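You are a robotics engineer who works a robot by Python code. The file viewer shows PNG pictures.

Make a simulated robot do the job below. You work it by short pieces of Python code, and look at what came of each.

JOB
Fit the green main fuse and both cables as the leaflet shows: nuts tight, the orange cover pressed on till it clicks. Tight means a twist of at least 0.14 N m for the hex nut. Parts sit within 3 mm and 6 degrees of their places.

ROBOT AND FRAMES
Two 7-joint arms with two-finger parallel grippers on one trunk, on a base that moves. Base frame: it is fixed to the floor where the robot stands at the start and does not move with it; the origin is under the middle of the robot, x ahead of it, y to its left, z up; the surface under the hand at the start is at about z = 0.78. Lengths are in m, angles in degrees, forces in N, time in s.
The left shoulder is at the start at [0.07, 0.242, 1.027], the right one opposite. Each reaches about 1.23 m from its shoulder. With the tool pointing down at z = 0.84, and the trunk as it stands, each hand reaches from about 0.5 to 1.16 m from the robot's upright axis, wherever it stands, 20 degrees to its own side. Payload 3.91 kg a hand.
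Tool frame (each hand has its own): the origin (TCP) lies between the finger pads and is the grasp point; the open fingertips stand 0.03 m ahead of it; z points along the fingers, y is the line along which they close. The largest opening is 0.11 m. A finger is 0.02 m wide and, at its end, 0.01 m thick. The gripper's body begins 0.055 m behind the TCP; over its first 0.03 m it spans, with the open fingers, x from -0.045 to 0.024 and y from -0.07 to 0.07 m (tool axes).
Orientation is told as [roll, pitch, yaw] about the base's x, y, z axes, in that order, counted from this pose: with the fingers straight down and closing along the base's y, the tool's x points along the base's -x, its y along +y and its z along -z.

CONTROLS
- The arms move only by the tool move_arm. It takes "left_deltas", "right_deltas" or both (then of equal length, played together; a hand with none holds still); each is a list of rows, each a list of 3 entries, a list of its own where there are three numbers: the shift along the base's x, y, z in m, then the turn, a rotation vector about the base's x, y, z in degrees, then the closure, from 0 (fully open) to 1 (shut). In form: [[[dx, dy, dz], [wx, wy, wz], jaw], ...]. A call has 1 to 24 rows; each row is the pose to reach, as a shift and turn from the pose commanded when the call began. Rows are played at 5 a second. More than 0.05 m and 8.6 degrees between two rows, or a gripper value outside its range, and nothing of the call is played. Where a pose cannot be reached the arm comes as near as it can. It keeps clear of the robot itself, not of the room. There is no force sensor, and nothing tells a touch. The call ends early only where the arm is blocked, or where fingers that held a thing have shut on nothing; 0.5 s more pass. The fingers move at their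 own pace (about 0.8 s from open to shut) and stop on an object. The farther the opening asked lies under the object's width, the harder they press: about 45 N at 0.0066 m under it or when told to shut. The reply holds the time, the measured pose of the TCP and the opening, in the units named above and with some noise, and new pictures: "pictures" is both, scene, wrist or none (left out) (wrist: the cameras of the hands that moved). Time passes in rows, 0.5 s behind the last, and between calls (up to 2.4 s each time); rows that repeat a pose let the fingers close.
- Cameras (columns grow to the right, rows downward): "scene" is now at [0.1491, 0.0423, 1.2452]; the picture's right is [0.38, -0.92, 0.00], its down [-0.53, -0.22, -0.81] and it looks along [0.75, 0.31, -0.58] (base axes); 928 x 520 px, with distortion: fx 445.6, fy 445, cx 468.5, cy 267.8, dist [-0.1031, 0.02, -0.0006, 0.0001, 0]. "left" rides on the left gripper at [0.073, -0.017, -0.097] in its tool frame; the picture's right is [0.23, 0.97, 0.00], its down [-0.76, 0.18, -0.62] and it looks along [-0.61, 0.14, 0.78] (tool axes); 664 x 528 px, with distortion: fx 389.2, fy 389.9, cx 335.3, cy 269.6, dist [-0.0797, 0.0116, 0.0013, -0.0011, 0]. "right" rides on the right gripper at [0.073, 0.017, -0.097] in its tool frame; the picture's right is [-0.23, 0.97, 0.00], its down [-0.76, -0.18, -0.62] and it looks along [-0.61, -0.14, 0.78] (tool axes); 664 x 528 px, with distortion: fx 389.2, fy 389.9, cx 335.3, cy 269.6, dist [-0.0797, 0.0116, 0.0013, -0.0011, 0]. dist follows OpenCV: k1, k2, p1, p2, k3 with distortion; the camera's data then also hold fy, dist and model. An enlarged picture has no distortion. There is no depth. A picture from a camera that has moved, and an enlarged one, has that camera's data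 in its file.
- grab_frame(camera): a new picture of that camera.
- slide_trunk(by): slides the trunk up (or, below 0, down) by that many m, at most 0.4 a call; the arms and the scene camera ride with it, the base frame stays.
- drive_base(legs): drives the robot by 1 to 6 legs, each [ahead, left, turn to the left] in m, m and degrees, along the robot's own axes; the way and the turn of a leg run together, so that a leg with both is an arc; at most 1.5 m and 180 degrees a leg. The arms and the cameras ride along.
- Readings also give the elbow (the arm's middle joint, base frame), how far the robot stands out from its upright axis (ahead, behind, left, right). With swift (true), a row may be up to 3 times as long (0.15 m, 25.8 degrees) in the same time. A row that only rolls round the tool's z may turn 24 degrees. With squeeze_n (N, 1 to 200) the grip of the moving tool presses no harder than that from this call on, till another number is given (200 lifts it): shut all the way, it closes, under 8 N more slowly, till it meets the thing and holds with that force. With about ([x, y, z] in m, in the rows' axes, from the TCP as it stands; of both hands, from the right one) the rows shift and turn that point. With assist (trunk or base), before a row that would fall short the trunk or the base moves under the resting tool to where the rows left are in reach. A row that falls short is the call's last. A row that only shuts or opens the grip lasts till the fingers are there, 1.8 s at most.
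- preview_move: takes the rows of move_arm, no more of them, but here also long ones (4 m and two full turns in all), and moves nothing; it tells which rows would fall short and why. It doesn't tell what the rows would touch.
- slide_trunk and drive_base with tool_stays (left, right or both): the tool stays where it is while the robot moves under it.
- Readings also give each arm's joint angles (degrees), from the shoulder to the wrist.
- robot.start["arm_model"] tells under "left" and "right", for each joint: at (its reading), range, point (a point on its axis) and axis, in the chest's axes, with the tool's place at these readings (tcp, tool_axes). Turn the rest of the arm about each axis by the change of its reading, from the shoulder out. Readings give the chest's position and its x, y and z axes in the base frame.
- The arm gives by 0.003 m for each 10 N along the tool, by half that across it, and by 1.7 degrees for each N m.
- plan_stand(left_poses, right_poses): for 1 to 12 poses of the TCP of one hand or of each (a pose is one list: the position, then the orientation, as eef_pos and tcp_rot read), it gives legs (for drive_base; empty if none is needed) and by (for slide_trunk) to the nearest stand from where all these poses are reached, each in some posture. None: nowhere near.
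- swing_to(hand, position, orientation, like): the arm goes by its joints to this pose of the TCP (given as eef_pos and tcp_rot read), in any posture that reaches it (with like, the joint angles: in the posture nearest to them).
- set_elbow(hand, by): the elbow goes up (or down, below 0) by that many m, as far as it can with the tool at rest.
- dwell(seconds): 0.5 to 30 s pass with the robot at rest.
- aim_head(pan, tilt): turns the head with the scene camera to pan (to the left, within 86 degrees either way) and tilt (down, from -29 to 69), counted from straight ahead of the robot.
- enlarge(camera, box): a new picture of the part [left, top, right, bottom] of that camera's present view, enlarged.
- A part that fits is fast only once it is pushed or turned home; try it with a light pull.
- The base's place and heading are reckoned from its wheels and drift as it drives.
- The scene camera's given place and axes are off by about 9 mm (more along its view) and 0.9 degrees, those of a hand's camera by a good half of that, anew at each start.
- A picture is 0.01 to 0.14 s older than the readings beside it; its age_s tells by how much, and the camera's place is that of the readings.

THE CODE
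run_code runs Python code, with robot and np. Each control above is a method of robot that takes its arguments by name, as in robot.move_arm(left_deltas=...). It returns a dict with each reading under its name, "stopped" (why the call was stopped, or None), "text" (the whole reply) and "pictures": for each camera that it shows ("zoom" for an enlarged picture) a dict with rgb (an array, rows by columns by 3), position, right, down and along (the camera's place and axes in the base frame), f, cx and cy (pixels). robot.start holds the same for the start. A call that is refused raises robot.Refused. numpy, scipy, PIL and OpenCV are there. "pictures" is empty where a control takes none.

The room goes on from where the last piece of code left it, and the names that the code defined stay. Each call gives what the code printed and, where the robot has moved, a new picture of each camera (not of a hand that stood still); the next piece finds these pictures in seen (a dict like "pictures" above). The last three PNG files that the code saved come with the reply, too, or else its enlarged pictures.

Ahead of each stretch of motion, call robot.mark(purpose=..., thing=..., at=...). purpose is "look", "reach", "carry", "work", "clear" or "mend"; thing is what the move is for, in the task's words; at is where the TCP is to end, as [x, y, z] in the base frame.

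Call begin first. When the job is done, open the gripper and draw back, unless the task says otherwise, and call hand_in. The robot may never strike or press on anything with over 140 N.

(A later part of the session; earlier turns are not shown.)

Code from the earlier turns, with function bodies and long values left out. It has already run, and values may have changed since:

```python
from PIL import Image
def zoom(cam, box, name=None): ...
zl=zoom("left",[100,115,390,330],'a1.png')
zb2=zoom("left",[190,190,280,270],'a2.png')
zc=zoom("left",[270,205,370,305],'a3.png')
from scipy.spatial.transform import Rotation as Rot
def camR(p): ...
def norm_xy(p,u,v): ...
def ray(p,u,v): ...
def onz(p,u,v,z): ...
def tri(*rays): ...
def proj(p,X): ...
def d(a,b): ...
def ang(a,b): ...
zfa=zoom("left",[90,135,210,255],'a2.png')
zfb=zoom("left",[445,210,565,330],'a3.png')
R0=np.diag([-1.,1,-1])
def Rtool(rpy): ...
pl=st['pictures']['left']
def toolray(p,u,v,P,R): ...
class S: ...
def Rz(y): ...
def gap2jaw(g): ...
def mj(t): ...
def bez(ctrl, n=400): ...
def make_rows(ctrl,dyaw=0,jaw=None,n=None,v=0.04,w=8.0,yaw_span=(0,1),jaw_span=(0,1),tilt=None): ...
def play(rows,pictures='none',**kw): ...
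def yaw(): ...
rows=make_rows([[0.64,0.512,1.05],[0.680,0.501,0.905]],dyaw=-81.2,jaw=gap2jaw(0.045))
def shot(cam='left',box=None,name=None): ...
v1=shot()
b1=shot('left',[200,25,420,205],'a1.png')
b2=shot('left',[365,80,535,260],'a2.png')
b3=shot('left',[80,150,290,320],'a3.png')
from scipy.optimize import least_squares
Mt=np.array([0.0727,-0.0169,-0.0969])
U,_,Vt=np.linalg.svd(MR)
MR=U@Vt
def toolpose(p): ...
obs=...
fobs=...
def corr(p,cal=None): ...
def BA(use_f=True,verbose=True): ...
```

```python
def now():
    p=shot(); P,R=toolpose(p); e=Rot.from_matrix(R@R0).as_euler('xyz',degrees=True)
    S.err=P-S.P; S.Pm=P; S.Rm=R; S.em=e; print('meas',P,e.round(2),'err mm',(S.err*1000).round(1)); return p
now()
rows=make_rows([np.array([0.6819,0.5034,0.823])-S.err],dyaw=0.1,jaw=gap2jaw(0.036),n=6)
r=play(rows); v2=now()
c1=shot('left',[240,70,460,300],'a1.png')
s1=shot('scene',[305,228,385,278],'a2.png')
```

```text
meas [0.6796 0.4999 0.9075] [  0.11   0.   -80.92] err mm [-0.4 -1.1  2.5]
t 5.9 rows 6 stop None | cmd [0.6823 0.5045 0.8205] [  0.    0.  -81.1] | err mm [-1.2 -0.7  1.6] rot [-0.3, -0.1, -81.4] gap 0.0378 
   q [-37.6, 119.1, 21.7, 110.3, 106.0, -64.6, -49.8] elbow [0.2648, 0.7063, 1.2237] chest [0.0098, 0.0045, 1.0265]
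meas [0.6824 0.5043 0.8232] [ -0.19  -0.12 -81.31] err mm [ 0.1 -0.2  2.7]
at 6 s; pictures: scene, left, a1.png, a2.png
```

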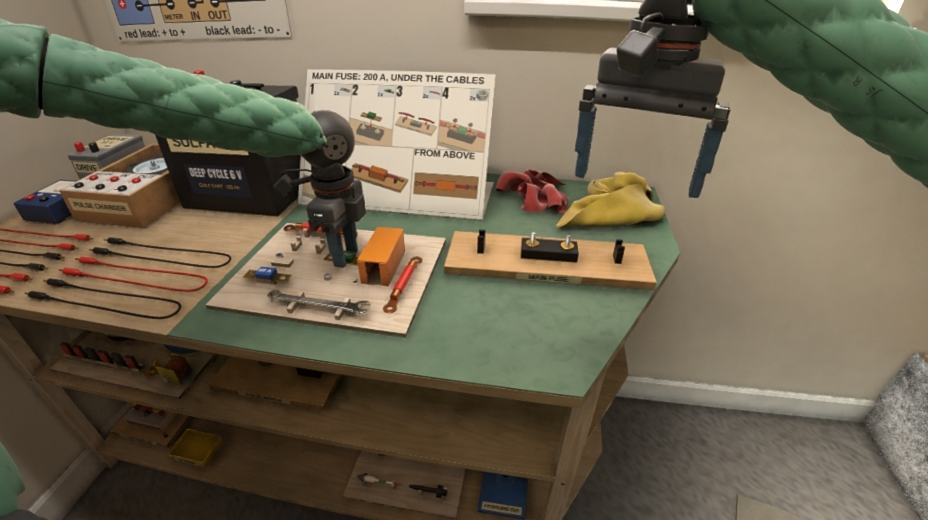

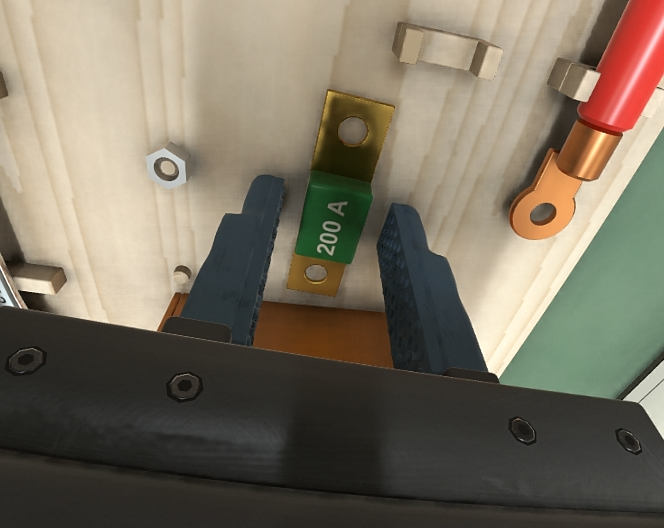

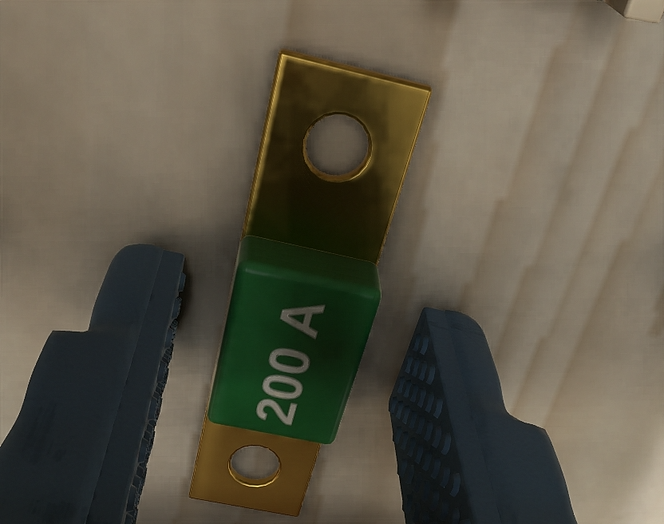

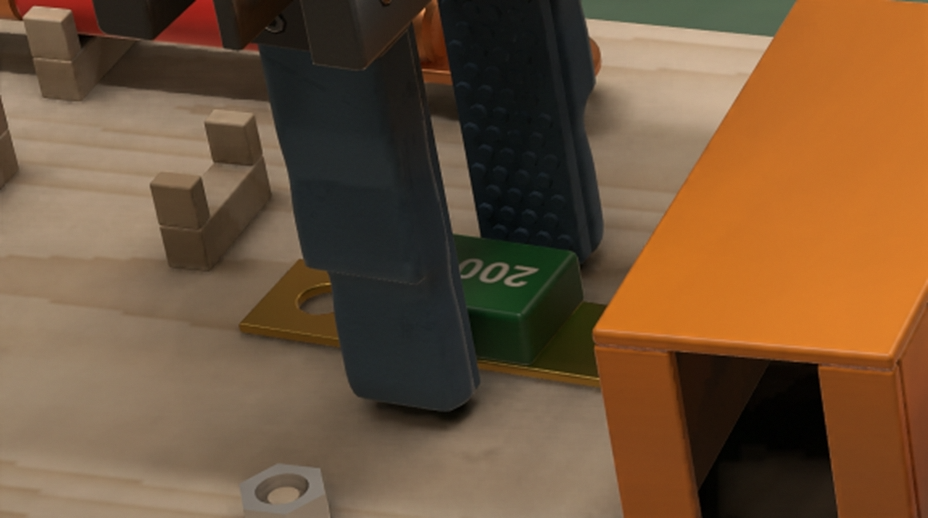

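```python
c2=shot('left',[120,125,260,290],'a1.png'); c3=shot('left',[480,100,640,260],'a2.png')
obs['fh1'].append((c1,337.5,147)); obs['fh2'].append((c1,254,465.5)); obs['fc1'].append((c1,281,51)); obs['fc2'].append((c1,432,89)); obs['fc3'].append((c1,189,497)); obs['fc4'].append((c1,298,516))
fobs+=[(c1,185,253,1,-1,.0378),(c1,423,307,1,1,.0378),(c1,388,407,-1,1,.0378)]
```

```text
at 6 s; pictures: a1.png, a2.png
```

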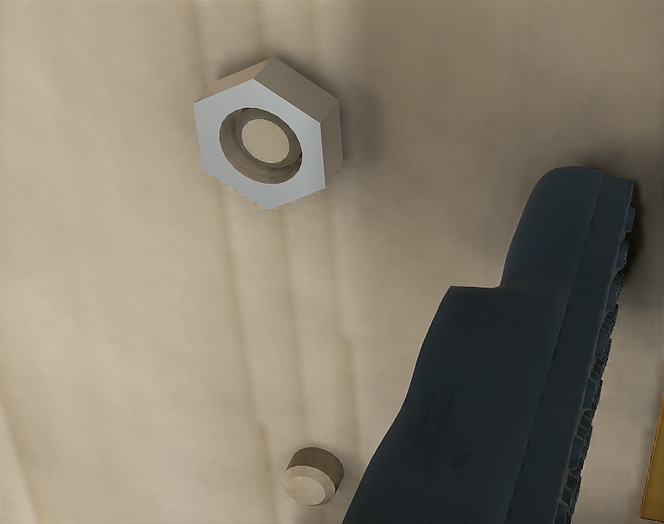

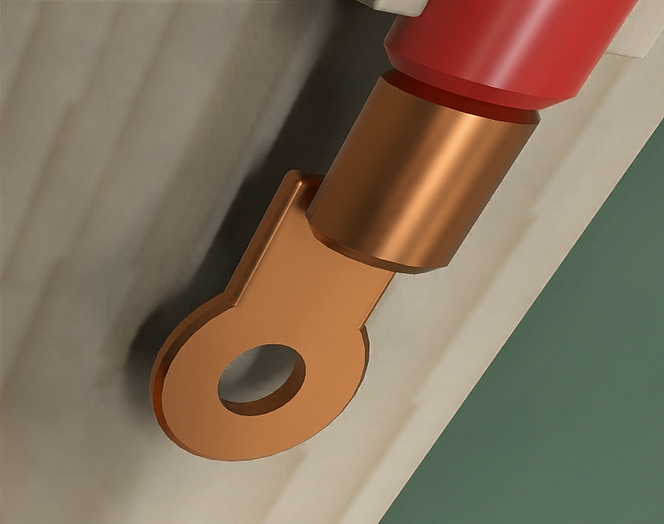

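```python
obs['nut1'].append((c2,260.5,146)); obs['peg'].append((c2,305,491)); obs['c1b'].append((c3,262,380))
BA(False,False)
S.cal,W=BA()
def intool(p,u,v,z=None,ax=2):
    P,R=toolpose(p); o,dd=ray(corr(p),u,v); o=R.T@(o-P); dd=R.T@dd; return o+dd*(z-o[ax])/dd[ax]
P,R=toolpose(c1); print(R.T@(W['fh1']-P),R.T@(W['fh2']-P))
q=corr(c2); t=[onz(q,*x,W['nut1'][2]) for x in [(193,103),(253,78),(320,122),(326,188),(267,210),(202,168)]]; print(np.array(t)); print([d(t[i],t[i+3]) for i in range(3)],[ang(t[i],t[i+3]) for i in range(3)])
for z in (.788,.789,.790): print(z,onz(q,273,56,z),onz(q,339,100,z))
print('bore',d(onz(q,219,139,W['nut1'][2]),onz(q,302,153,W['nut1'][2])))
```

```text
cost 14.0 dt mm [-7.0686 -2.5146 -0.0145] +- [1.6286 1.623  3.9946] dr deg [ 0.5607  0.2037 -0.0598] +- [0.1453 0.2858 0.3407] e,zt,hw [ 0.5 30.  10. ] +- [1. 2. 1.]
cost 31.8 dt mm [-2.0903  0.8652  2.8495] +- [0.3609 0.2547 1.8294] dr deg [ 0.0122  0.1396 -0.2512] +- [0.0799 0.072  0.0769] e,zt,hw [ 0.504  29.3354  9.7879] +- [0.1906 1.7904 0.0883]
nut1 [0.6231 0.5003 0.7957] [0.2 0.3 1.9]
peg [0.6342 0.4518 0.7944] [0.2 0.4 1.9]
fh1 [0.677  0.5339 0.7916] [0.3 0.4 2. ]
fh2 [0.6866 0.4737 0.7917] [0.3 0.4 1.9]
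fc1 [0.6647 0.5428 0.791 ] [0.2 0.3 2. ]
fc2 [0.6857 0.5464 0.7922] [0.3 0.3 2. ]
fc3 [0.6777 0.4615 0.7916] [0.3 0.4 1.9]
fc4 [0.6991 0.4647 0.7914] [0.3 0.5 1.9]
c1b [0.7478 0.5366 0.8016] [0.6 0.4 2. ]
c2a [0.5964 0.3592 0.7912] [0.3 0.6 2. ]
[[-0.1427  0.0248 -0.0801 -0.5567  0.0567 -0.5856]
 [ 0.2425 -0.0523 -0.2337  0.308  -0.2267  0.2451]
 [-0.2443 -0.0895  0.3142  0.1305  0.0444  0.1629]]
[ 0.0301 -0.0008  0.0316] [-0.0308 -0.0004  0.0315]
[[0.6159 0.5026 0.7957]
 [0.6214 0.5077 0.7957]
 [0.6286 0.5055 0.7957]
 [0.6303 0.498  0.7957]
 [0.6246 0.4928 0.7957]
 [0.6174 0.4953 0.7957]]
[15.2, 15.3, 15.1] [-17.4, -77.9, -137.5]
0.788 [0.621 0.507 0.788] [0.6284 0.5047 0.788 ]
0.789 [0.6212 0.5075 0.789 ] [0.6286 0.5052 0.789 ]
0.79 [0.6215 0.508  0.79  ] [0.6288 0.5058 0.79  ]
bore 8.7
at 6 s; pictures: none, as the robot has not moved
```

```python
r=play([[[0,0,0],[0,0,0],1.0]],squeeze_n=30); v3=now()
```

```text
t 7.1 rows 1 stop None | cmd [0.6823 0.5045 0.8205] [  0.    0.  -81.1] | err mm [-1.7 -0.7  1.6] rot [0.0, -0.2, -81.4] gap 0.0211 
   q [-37.5, 118.9, 21.6, 110.4, 105.8, -64.4, -49.7] elbow [0.2625, 0.7089, 1.2239] chest [0.0097, 0.0045, 1.0265]
meas [0.6816 0.5049 0.8226] [  0.07  -0.21 -81.4 ] err mm [-0.7  0.4  2.1]
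at 7 s; pictures: scene, left
```

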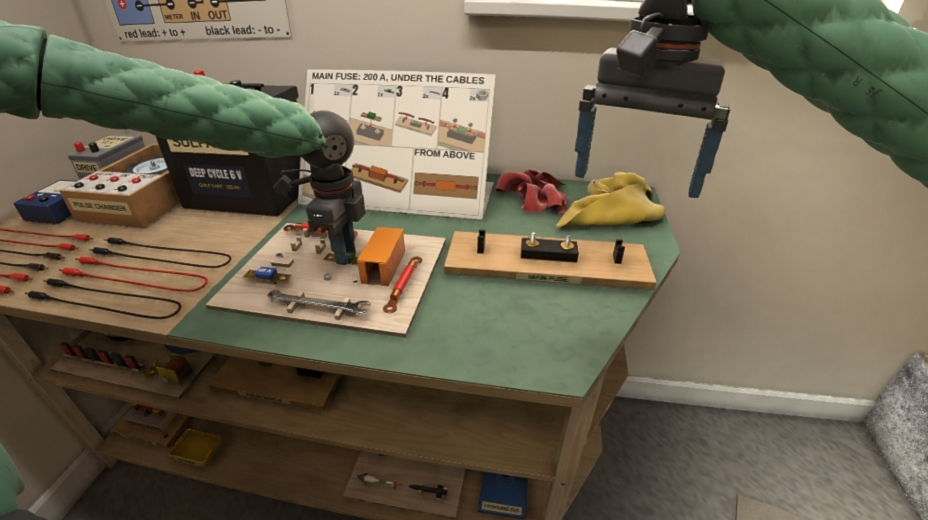

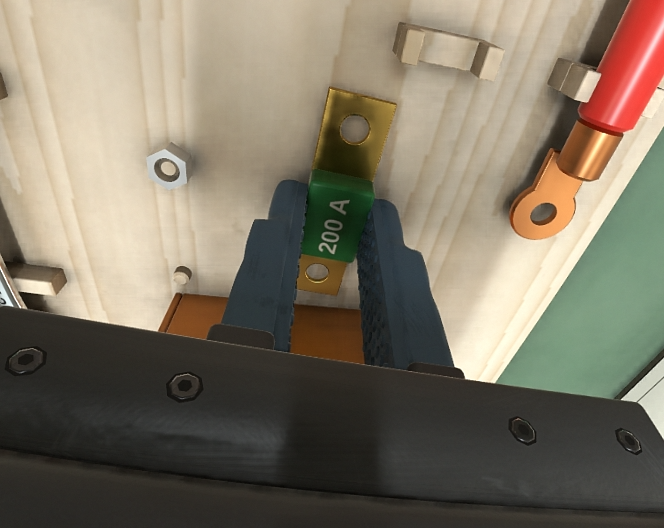

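```python
robot.mark(purpose="carry",thing="green main fuse",at=[0.839,0.169,0.852])
P=S.P.copy()
rows=make_rows([P+[0,0.002,0.05],P+[0,0.002,0.085],P+[0.03,-0.06,0.095],[0.80,0.25,0.92],[0.839,0.170,0.905]],dyaw=6.1)
print(robot.preview_move(left_deltas=rows)['text']); print(np.array([x[0] for x in rows]))
r=play(rows); v4=now()
d1=shot('left',[240,70,460,300],'a1.png')
s2=shot('scene',[500,185,600,270],'a2.png')
```

```text
every row is in reach
[[ 0.      0.0002  0.0044]
 [ 0.      0.0006  0.017 ]
 [ 0.0001  0.001   0.0365]
 [ 0.0012 -0.0006  0.062 ]
 [ 0.0094 -0.0175  0.0841]
 [ 0.0237 -0.0478  0.0909]
 [ 0.0391 -0.0812  0.0936]
 [ 0.0551 -0.1163  0.0952]
 [ 0.0713 -0.1518  0.0963]
 [ 0.0873 -0.1869  0.0965]
 [ 0.1028 -0.2204  0.0958]
 [ 0.1171 -0.2514  0.0944]
 [ 0.13   -0.2789  0.0922]
 [ 0.1409 -0.3019  0.0896]
 [ 0.1493 -0.3194  0.0871]
 [ 0.1547 -0.3306  0.0852]
 [ 0.1567 -0.3345  0.0845]]
t 10.8 rows 17 stop None | cmd [0.839 0.17  0.905] [  0.   0. -75.] | err mm [-1.5  0.1  0.6] rot [-0.1, -0.1, -75.2] gap 0.0211 
   q [-61.7, 146.1, 57.5, 94.1, 112.6, -73.4, -25.0] elbow [0.4902, 0.5171, 1.2273] chest [0.0111, 0.0027, 1.0262]
meas [0.8384 0.1705 0.9076] [  0.01  -0.33 -75.19] err mm [-0.6  0.5  2.6]
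at 11 s; pictures: scene, left, a1.png, a2.png
```

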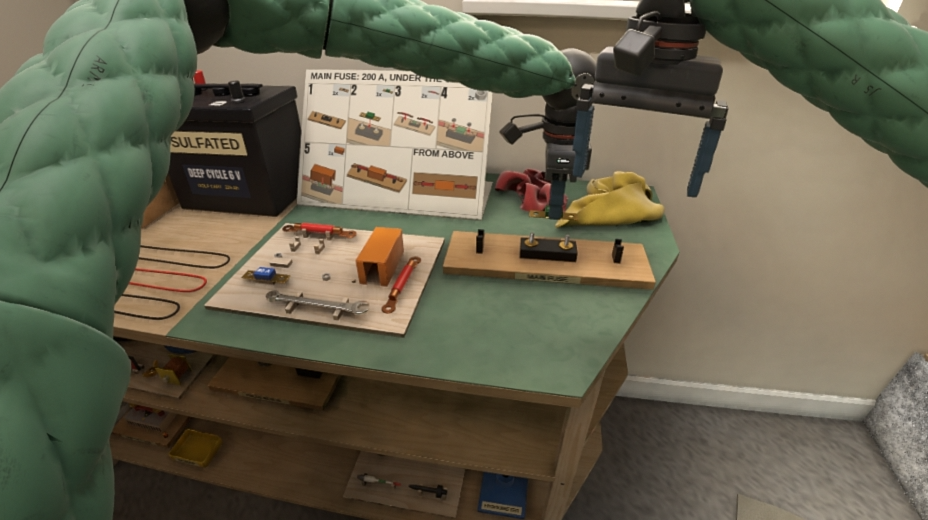

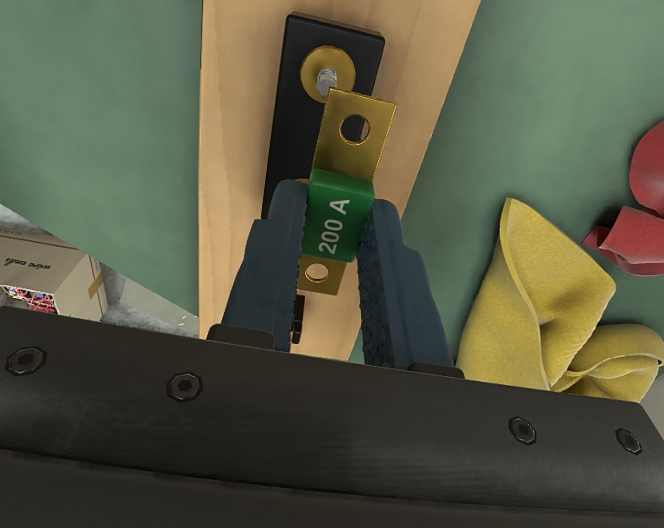

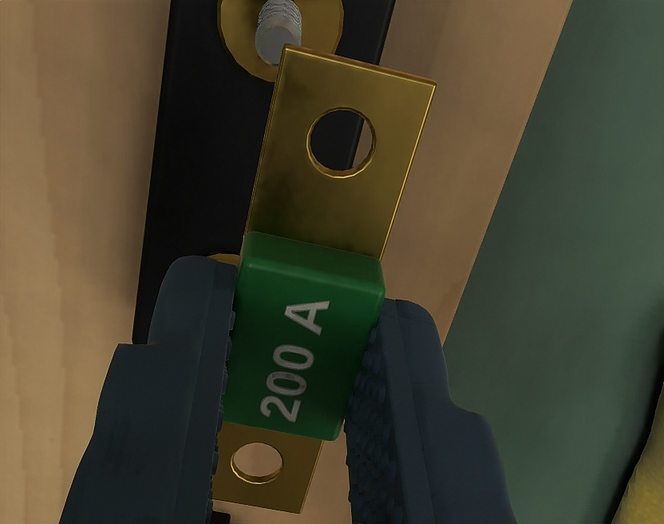

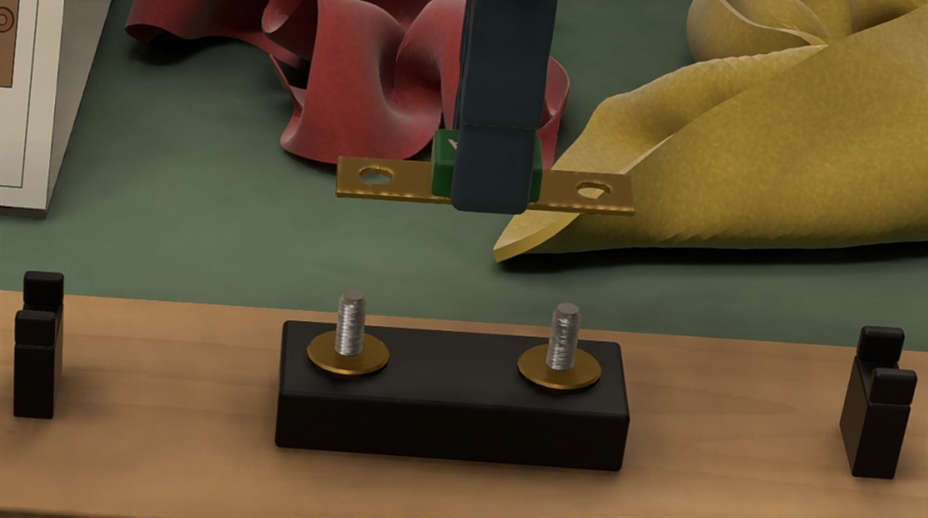

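```python
d2=shot('left',[265,5,405,125],'a1.png')
hA=intool(d1,341.5,142.5,0.031); hB=intool(d1,257,463,0.031); print('holes in tool',hA,hB,d(hA,hB))
P,R=toolpose(d1); HA=P+R@hA; HB=P+R@hB; print(HA,HB)
print('scene resid',proj(s2,HA)-[376,174],proj(s2,HB)-[594,188])
off=(proj(s2,HA)-[376,174]+proj(s2,HB)-[594,188])/2
X,e=tri(ray(corr(d1),276,45),ray(s2,*(np.array([353,295])+off))); print('stud L top',X,e)
XR=onz(s2,*(np.array([567,309])+off),X[2]); print('stud R',XR,d(X,XR),ang(X,XR),ang(HA,HB))
```

```text
holes in tool [ 0.0313 -0.0003  0.031 ] [-0.0297  0.      0.031 ] 60.9
[0.8302 0.2005 0.8764] [0.846  0.1417 0.8768]
scene resid [-19.2165 -15.1896] [-22.0903 -17.5901]
stud L top [0.8186 0.2009 0.8429] [0.8, 0.8]
stud R [0.8338 0.1421 0.8429] 60.8 -75.5 -74.9
at 11 s; pictures: a1.png
```

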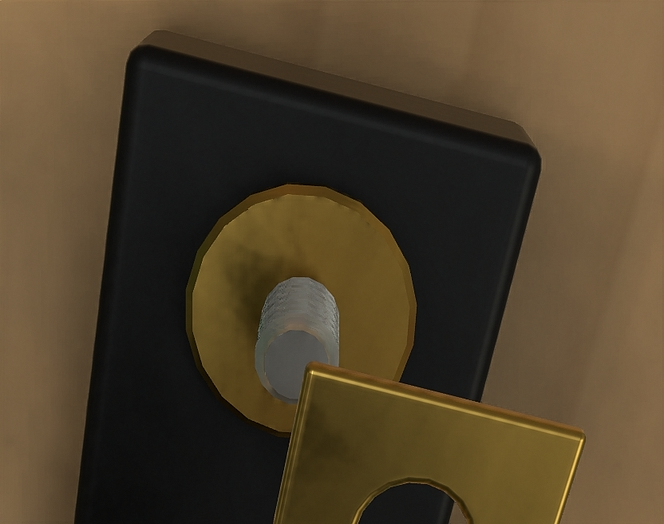

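```python
X,e=tri(ray(corr(d2),295,366),ray(s2,*(np.array([353,295])+off))); print('stud L top',X,e)
Xw,e=tri(ray(corr(d2),301,313),ray(s2,*(np.array([348,351])+off))); print('washer L top',Xw,e)
dl=(X+XR)/2-(HA+HB)/2+[0,0,0.008]; print(dl)
rows=make_rows([S.P+dl*[0.8,0.8,0.4],S.P+dl],dyaw=-0.5,n=4)
r=play(rows); v5=now()
d3=shot('left',[290,70,420,200],'a1.png'); d4=shot('left',[270,230,370,320],'a3.png')
s3=shot('scene',[508,212,588,262],'a2.png')
```

```text
stud L top [0.8188 0.201  0.8428] [0.8, 0.8]
washer L top [0.8189 0.2012 0.8234] [0.6, 0.6]
[-0.0118  0.0004 -0.0258]
t 12.0 rows 4 stop None | cmd [0.8272 0.1704 0.8792] [  0.    0.  -75.5] | err mm [-0.6 -0.4  1.5] rot [-0.1, -0.2, -75.2] gap 0.0211 
   q [-62.4, 145.5, 56.4, 96.3, 111.2, -71.2, -23.5] elbow [0.4915, 0.5226, 1.2235] chest [0.011, 0.0029, 1.0263]
meas [0.8263 0.1703 0.8813] [ -0.03  -0.35 -75.34] err mm [-0.9 -0.2  2.1]
at 12 s; pictures: scene, left, a1.png, a3.png, a2.png
```

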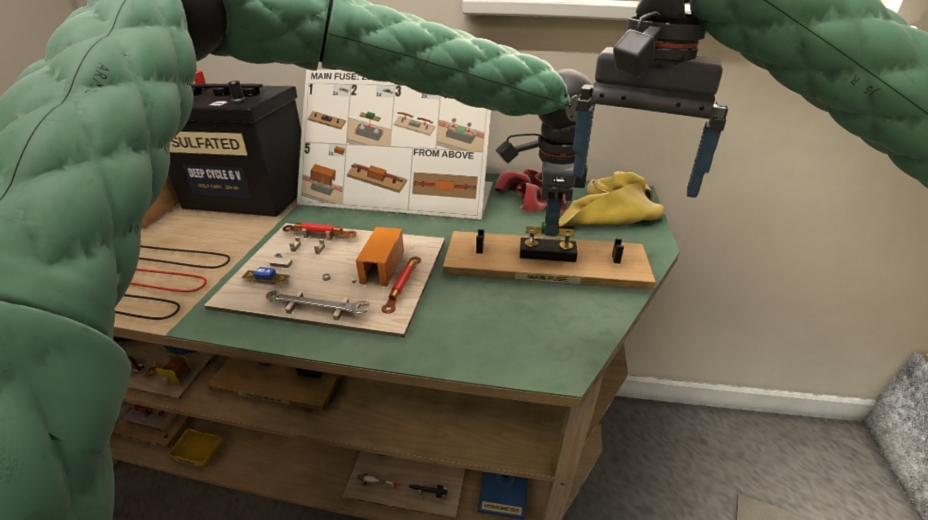

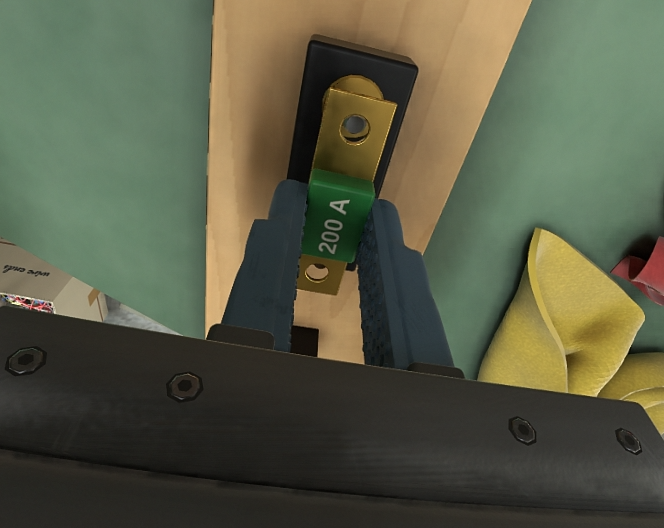

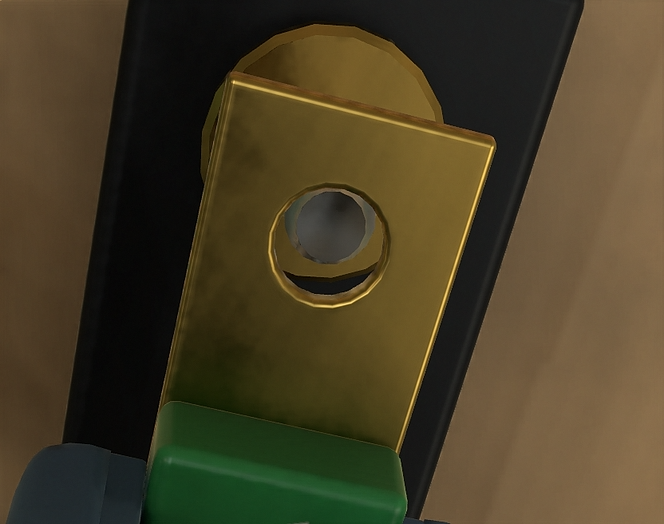

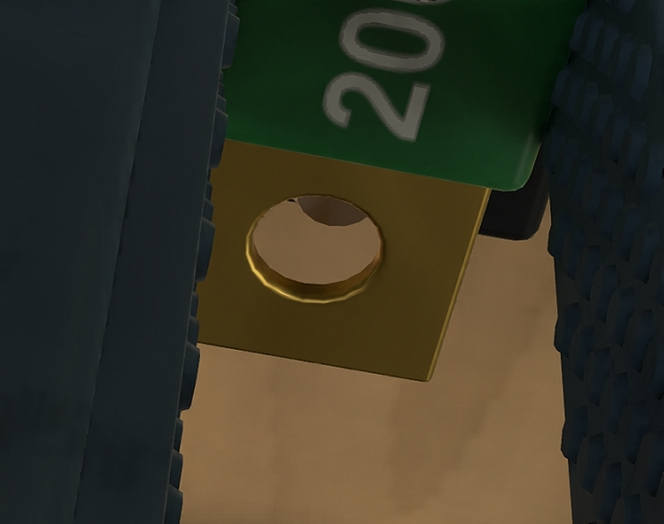

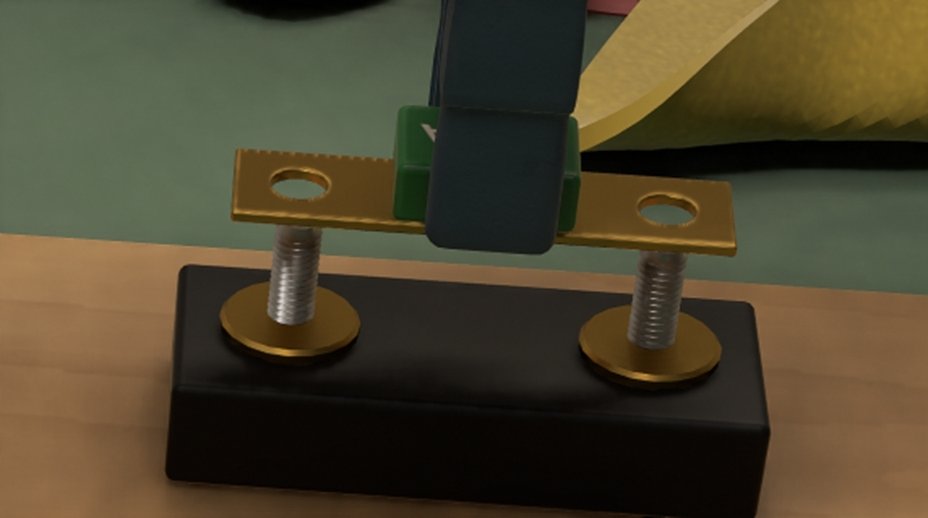

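```python
hA=intool(d3,329,245,0.031); hB=intool(d4,315,248,0.031)
P,R=toolpose(d3); HA=P+R@hA; HB=P+R@hB
oA=proj(s3,HA)-[301,183]; oB=proj(s3,HB)-[668,209]; print(oA,oB)
Xw,e=tri(ray(corr(d3),322,152),ray(s3,*(np.array([290,316])+oA))); print('washer',Xw,e)
XwR=onz(s3,*(np.array([650,341])+oB),Xw[2]); print(XwR)
zt=Xw[2]+0.0195
print('stud L',onz(corr(d3),330,225,zt),'hole',HA); print('stud R',onz(corr(d4),334,194,zt),'hole',HB)
print('hole dia',d(intool(d3,271,245,.031),intool(d3,386,245,.031)),'stud top dia',d(onz(corr(d3),294,225,zt),onz(corr(d3),366,225,zt)))
```

```text
[-26.6663 -25.1403] [-31.0815 -29.7341]
washer [0.8185 0.2002 0.8233] [0.0, 0.0]
[0.8354 0.1416 0.8233]
stud L [0.8188 0.1998 0.8428] hole [0.8181 0.2003 0.8501]
stud R [0.8353 0.141  0.8428] hole [0.8338 0.1415 0.8505]
hole dia 9.5 stud top dia 6.2
at 12 s; pictures: none, as the robot has not moved
```

```python
rows=[[[0.001,-0.0003,z],[0,0,0.6],1.0] for z in (-0.002,-0.005,-0.009,-0.014,-0.019,-0.023,-0.025)]
r=play(rows); v6=now()
d5=shot('left',[240,70,460,300],'a1.png')
s4=shot('scene',[508,212,588,262],'a2.png')
```

```text
t 13.6 rows 7 stop None | cmd [0.8282 0.1701 0.8542] [  0.    0.  -74.9] | err mm [-1.7  0.8  1.9] rot [-0.1, -0.1, -75.2] gap 0.0211 
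   q [-63.8, 145.8, 55.5, 96.2, 110.2, -69.6, -23.2] elbow [0.4979, 0.5213, 1.2132] chest [0.0108, 0.0029, 1.0263]
meas [0.8267 0.1698 0.8565] [ -0.14  -0.22 -75.25] err mm [-1.5 -0.4  2.3]
at 14 s; pictures: scene, left, a1.png, a2.png
```

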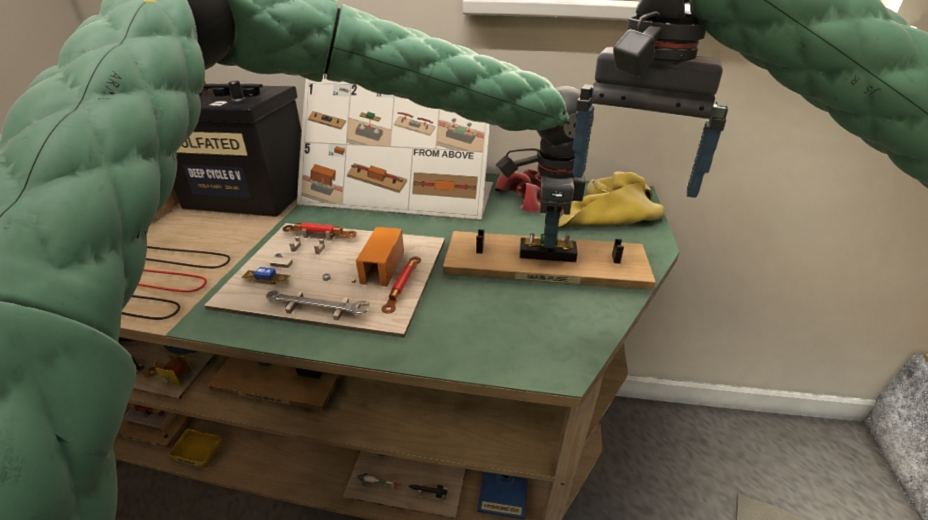

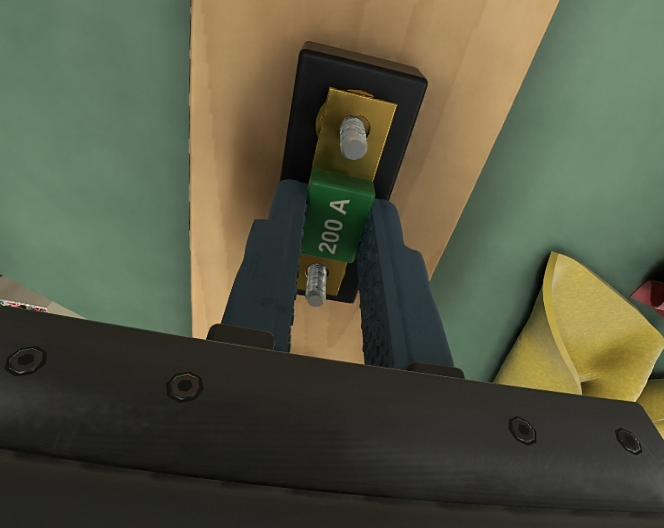

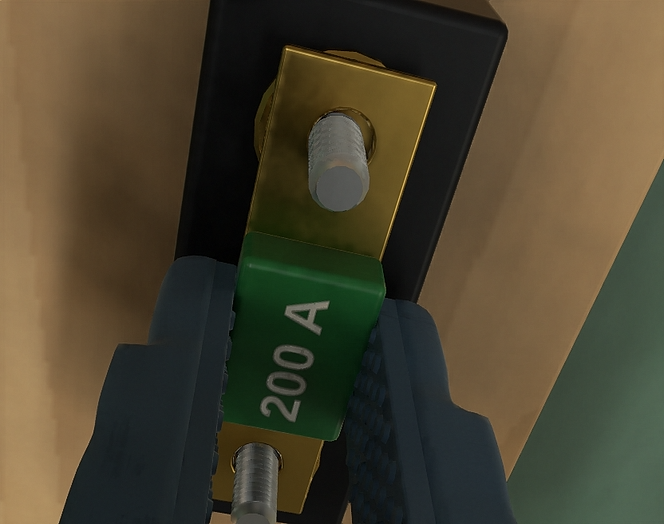

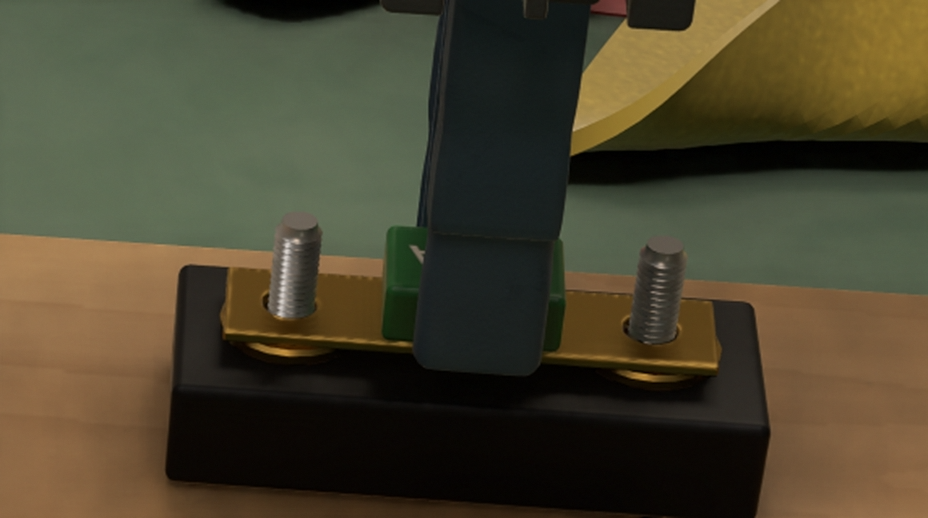

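```python
obs['sL']=[(d2,295,366),(d3,330,225),(d5,339,188)]
r=play([[[0,0,-0.0012],[0,0,0],1.0]])
robot.mark(purpose="clear",thing="green main fuse",at=[0.827,0.17,0.90])
r=play([[[0,0,0],[0,0,0],gap2jaw(0.034)]])
C1=W['c1b'].copy(); u1=np.array([np.cos(np.radians(102)),np.sin(np.radians(102)),0])
G1=C1+u1*(0.136-0.062); print(G1)
robot.mark(purpose="reach",thing="first cable",at=[float(G1[0]),float(G1[1]),0.831])
P=S.P.copy()
rows=make_rows([P+[0,0,0.04],P+[-0.005,0.01,0.07],[0.78,0.36,0.93],[G1[0]+0.005,G1[1]-0.03,0.92],[G1[0]+0.0005,G1[1],0.875]],dyaw=-78-yaw())
print(robot.preview_move(left_deltas=rows)['text'])
r=play(rows); v7=now()
e1=shot('left',[220,0,480,260],'a1.png')
s5=shot('scene',[508,212,588,262],'a2.png')
```

```text
t 14.3 rows 1 stop None | cmd [0.8282 0.1701 0.853 ] [  0.    0.  -74.9] | err mm [-0.9  0.2  3.8] rot [0.0, -0.1, -74.8] gap 0.0211 
   q [-63.7, 146.0, 55.4, 96.2, 110.2, -69.5, -22.7] elbow [0.4994, 0.5226, 1.2134] chest [0.0106, 0.0028, 1.0264]
t 14.8 rows 1 stop None | cmd [0.8282 0.1701 0.853 ] [  0.    0.  -74.9] | err mm [-0.8  0.1  0.9] rot [-0.1, -0.1, -74.8] gap 0.0339 
   q [-63.8, 146.0, 55.3, 96.2, 110.1, -69.4, -22.8] elbow [0.4985, 0.5213, 1.2137] chest [0.0111, 0.0029, 1.0262]
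[0.7324 0.609  0.8016]
every row is in reach
t 18.9 rows 19 stop None | cmd [0.7329 0.609  0.875 ] [  0.   0. -78.] | err mm [-0.4  1.   0.5] rot [-0.2, -0.2, -78.2] gap 0.0339 
   q [-48.6, 110.2, 42.8, 96.5, 102.4, -80.7, -58.1] elbow [0.248, 0.7419, 1.1476] chest [0.0091, 0.0035, 1.0252]
meas [0.7319 0.608  0.877 ] [ -0.17  -0.33 -78.1 ] err mm [-1.1 -1.   2. ]
at 19 s; pictures: scene, left, a1.png, a2.png
```

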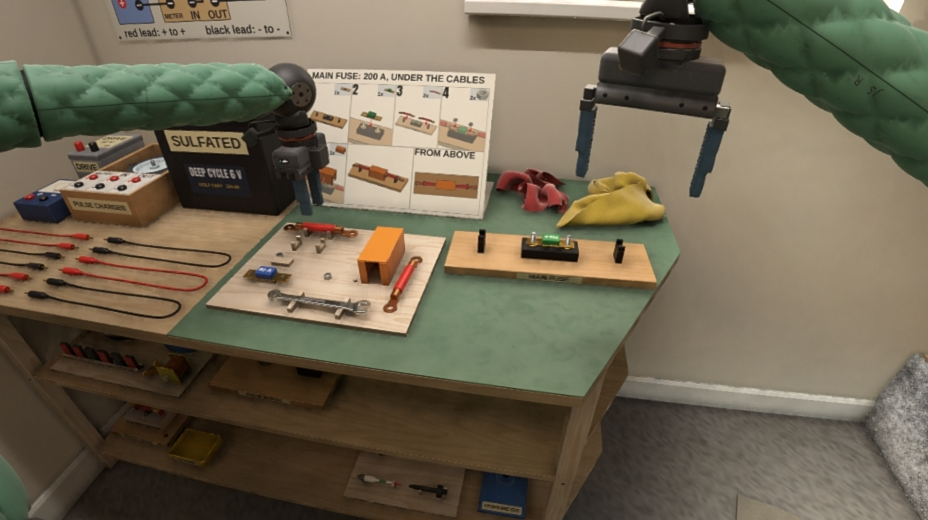

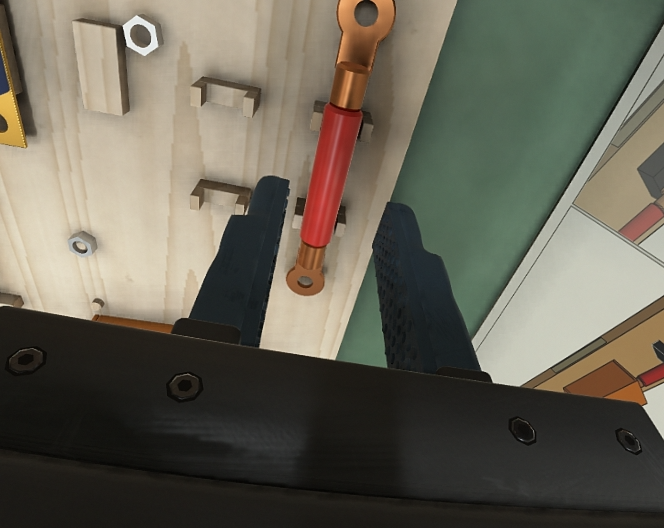

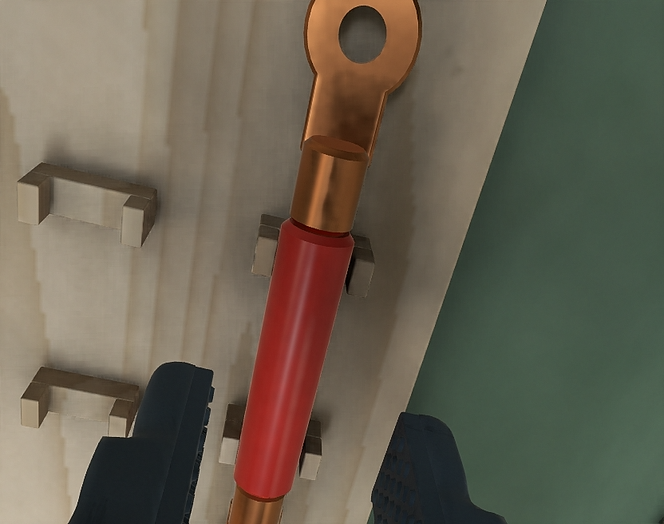

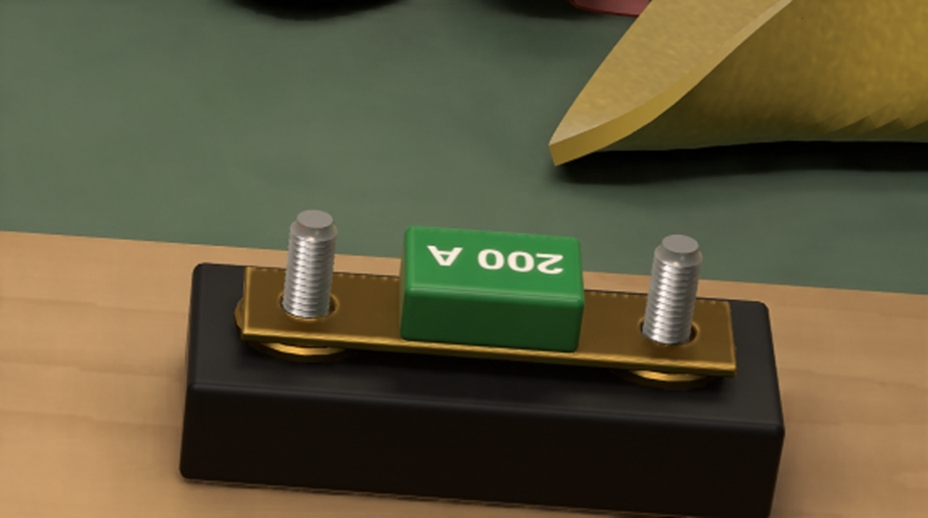

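```python
e2=shot('left',[60,0,200,125],'a1.png'); e3=shot('left',[265,225,355,305],'a2.png'); e4=shot('left',[50,215,140,320],'a3.png')
q=corr(e1); print('c1a',onz(q,362.5,34,.8016)); print('posts',[onz(q,*x,.807) for x in [(251,273),(366,297),(222,436),(322,454)]])
```

```text
c1a [0.7169 0.6672 0.8016]
posts [array([0.715 , 0.6187, 0.807 ]), array([0.7403, 0.6249, 0.807 ]), array([0.7244, 0.5776, 0.807 ]), array([0.7497, 0.5837, 0.807 ])]
at 19 s; pictures: a1.png, a2.png, a3.png
```

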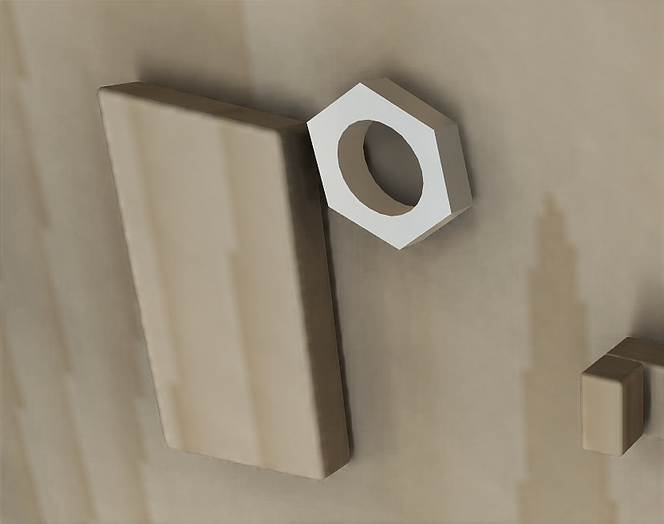

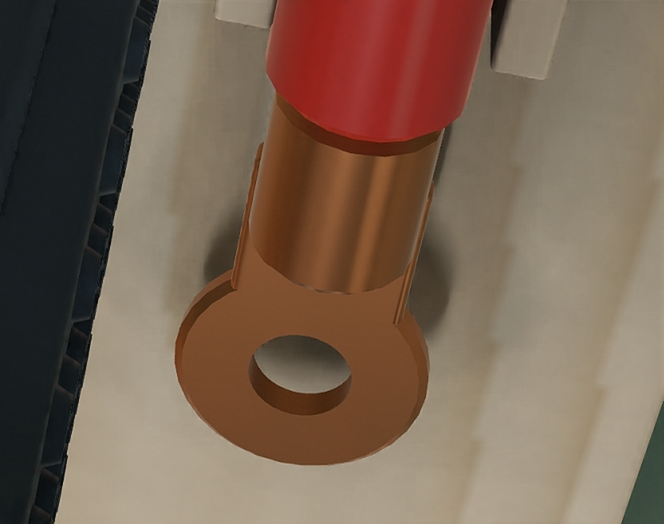

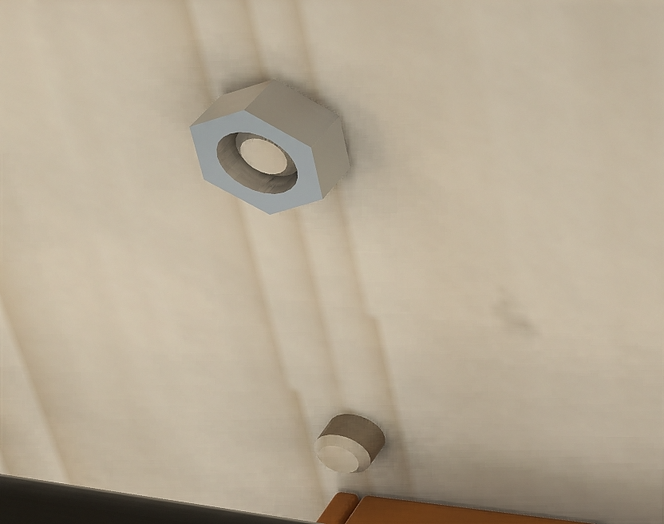

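```python
obs['nut1'].append((e4,257,163)); obs['peg'].append((e4,338,460)); obs['c1b'].append((e3,300,374.5))
obs['nut2']=[(zc,402.5,198.5),(e2,380.5,168)]; obs['c1a']=[(zc,493.5,465.5),(e1,362.5,34)]
obs['blk1']=[(zc,409,169),(e2,278,131)]; obs['blk2']=[(zc,265,169),(e2,323,480)]
fobs+=[(e1,213,369,1,-1,.0339),(e1,401,411,1,1,.0339)]
def BA(use_f=True,verbose=True):
    names=list(obs); X0=np.array([tri(*[ray(corr(p),u,v) for p,u,v in obs[n]])[0] for n in names])
    keys=sorted({tuple(np.round(p['position'],4)) for n in names for p,_,_ in obs[n]})
    def res(x):
        cal=x[:6]; e,zt,hw=x[6:9]; X=x[9:9+3*len(names)].reshape(-1,3); D=x[9+3*len(names):].reshape(-1,6); out=[]
        for n,Xn in zip(names,X):
            for p,u,v in obs[n]:
                q=corr(p,cal+D[keys.index(tuple(np.round(p['position'],4)))]); out+=list((proj(q,Xn)-[u,v])/(3.0 if n.startswith('blk') else 1.0))
        if use_f:
          for p,u,v,sx,sy,g in fobs:
            P,R=toolpose(p); out+=list((proj(corr(p,cal),P+R@np.array([sx*hw,sy*(g/2+e),zt]))-[u,v])/2.0)
        out+=list(cal[:3]/0.004)+list(cal[3:]/0.008)+[(e-0.0005)/0.001,(zt-0.0294)/0.0002,(hw-0.01)/0.001]
        out+=list((D[:,:3]/0.0004).ravel())+list((D[:,3:]/0.0017).ravel())
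        return np.array(out)
    s=least_squares(res,np.r_[S.cal,0,0.03,0.01,X0.ravel(),np.zeros(6*len(keys))],x_scale=0.001)
    C=np.linalg.inv(s.jac.T@s.jac); sd=np.sqrt(np.diag(C))
    print('cost',round(s.cost,1),'dt mm',s.x[:3]*1000,'+-',sd[:3]*1000,'dr deg',np.degrees(s.x[3:6]),'+-',np.degrees(sd[3:6]),'e,zt,hw',s.x[6:9]*1000,'+-',sd[6:9]*1000)
    X=dict(zip(names,s.x[9:9+3*len(names)].reshape(-1,3)))
    if verbose:
        for i,n in enumerate(names): print(n,X[n],(sd[9+3*i:12+3*i]*1000).round(1))
    return s.x[:6],X
S.cal,W=BA()
print(d(W['c1a'],W['c1b']),ang(W['c1a'],W['c1b']))
q=corr(e2); t2=[onz(q,*x,W['nut2'][2]) for x in [(307,123),(360,82),(434,130),(451,214),(400,250),(329,206)]]; print(np.array(t2)); print([d(t2[i],t2[i+3]) for i in range(3)],[ang(t2[i],t2[i+3]) for i in range(3)])
print('block bottom',onz(q,351,458,.7893),onz(q,328,210,.7893),onz(q,141,81,.7893),onz(q,305,121,.7893))
P,R=toolpose(v7)
for x in (.058,.06,.062,.064): print(x,proj(corr(v7),P+R@[x,0,0.028]))
```

```text
cost 30.8 dt mm [-2.2517  0.938   2.3033] +- [0.4132 0.3659 0.5252] dr deg [ 0.1924  0.137  -0.2157] +- [0.1348 0.122  0.0812] e,zt,hw [ 0.6488 29.3939  9.8067] +- [0.1753 0.1998 0.0864]
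nut1 [0.6227 0.5003 0.7959] [0.4 0.4 0.7]
peg [0.6339 0.4518 0.7946] [0.4 0.5 0.7]
fh1 [0.6767 0.534  0.7916] [0.4 0.4 1. ]
fh2 [0.6862 0.4738 0.7919] [0.4 0.5 0.9]
fc1 [0.6644 0.5428 0.7911] [0.3 0.4 0.9]
fc2 [0.6855 0.5464 0.7922] [0.4 0.4 1.1]
fc3 [0.6773 0.4616 0.7918] [0.4 0.5 0.8]
fc4 [0.6988 0.4649 0.7916] [0.4 0.5 0.9]
c1b [0.7474 0.5367 0.802 ] [0.4 0.4 0.7]
c2a [0.5959 0.3595 0.7917] [0.5 0.7 1. ]
sL [0.819  0.1991 0.8399] [0.8 1.2 4.2]
nut2 [0.6389 0.6234 0.7962] [0.4 0.4 0.8]
c1a [0.7173 0.6681 0.8012] [0.5 0.4 1.3]
blk1 [0.6293 0.6226 0.7972] [0.5 0.5 1.1]
blk2 [0.6373 0.5878 0.7975] [0.5 0.6 1.1]
134.8 -77.1
[[0.6311 0.6235 0.7962]
 [0.6356 0.6296 0.7962]
 [0.6431 0.6286 0.7962]
 [0.6459 0.6215 0.7962]
 [0.6414 0.6156 0.7962]
 [0.634  0.6167 0.7962]]
[15.0, 15.1, 15.0] [-7.7, -67.4, -127.6]
block bottom [0.6367 0.5872 0.7893] [0.6312 0.6139 0.7893] [0.6119 0.6179 0.7893] [0.6281 0.6216 0.7893]
0.058 [380.6202  42.7922]
0.06 [382.7075  35.1753]
0.062 [384.8307  27.4298]
0.064 [386.9904  19.5538]
at 19 s; pictures: none, as the robot has not moved
```

```python
u1=(W['c1b']-W['c1a']); u1[2]=0; u1/=np.linalg.norm(u1)
G1=W['c1a']+u1*0.061; G1[2]=0.8305
ERR=np.array([-0.0007,-0.0002,0.0022])
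rows=make_rows([G1-ERR],dyaw=-77.0-yaw(),jaw=gap2jaw(0.030),n=5)
r=play(rows); v8=now()
r=play([[[0,0,0],[0,0,0],1.0]],squeeze_n=40); v9=now()
f1=shot('left',[320,0,450,130],'a1.png')
s6=shot('scene',[275,200,365,255],'a2.png')
```

```text
t 20.2 rows 5 stop None | cmd [0.7316 0.6088 0.8283] [  0.   0. -77.] | err mm [-1.6  0.2  1.7] rot [0.1, 0.0, -77.2] gap 0.031 
   q [-48.9, 111.3, 37.6, 97.1, 102.0, -75.0, -56.9] elbow [0.2538, 0.7369, 1.1476] chest [0.0092, 0.0035, 1.0252]
meas [0.7319 0.609  0.8294] [  0.04   0.03 -77.29] err mm [0.3 0.1 1.1]
t 21.3 rows 1 stop None | cmd [0.7316 0.6088 0.8283] [  0.   0. -77.] | err mm [-1.2 -0.7  0.9] rot [0.0, 0.0, -77.2] gap 0.015 
   q [-48.9, 111.3, 37.6, 97.1, 102.1, -75.1, -56.9] elbow [0.2538, 0.7369, 1.1476] chest [0.0092, 0.0033, 1.0252]
meas [0.7317 0.6084 0.8295] [ -0.06  -0.05 -77.27] err mm [ 0.1 -0.4  1.2]
at 21 s; pictures: scene, left, a1.png, a2.png
```

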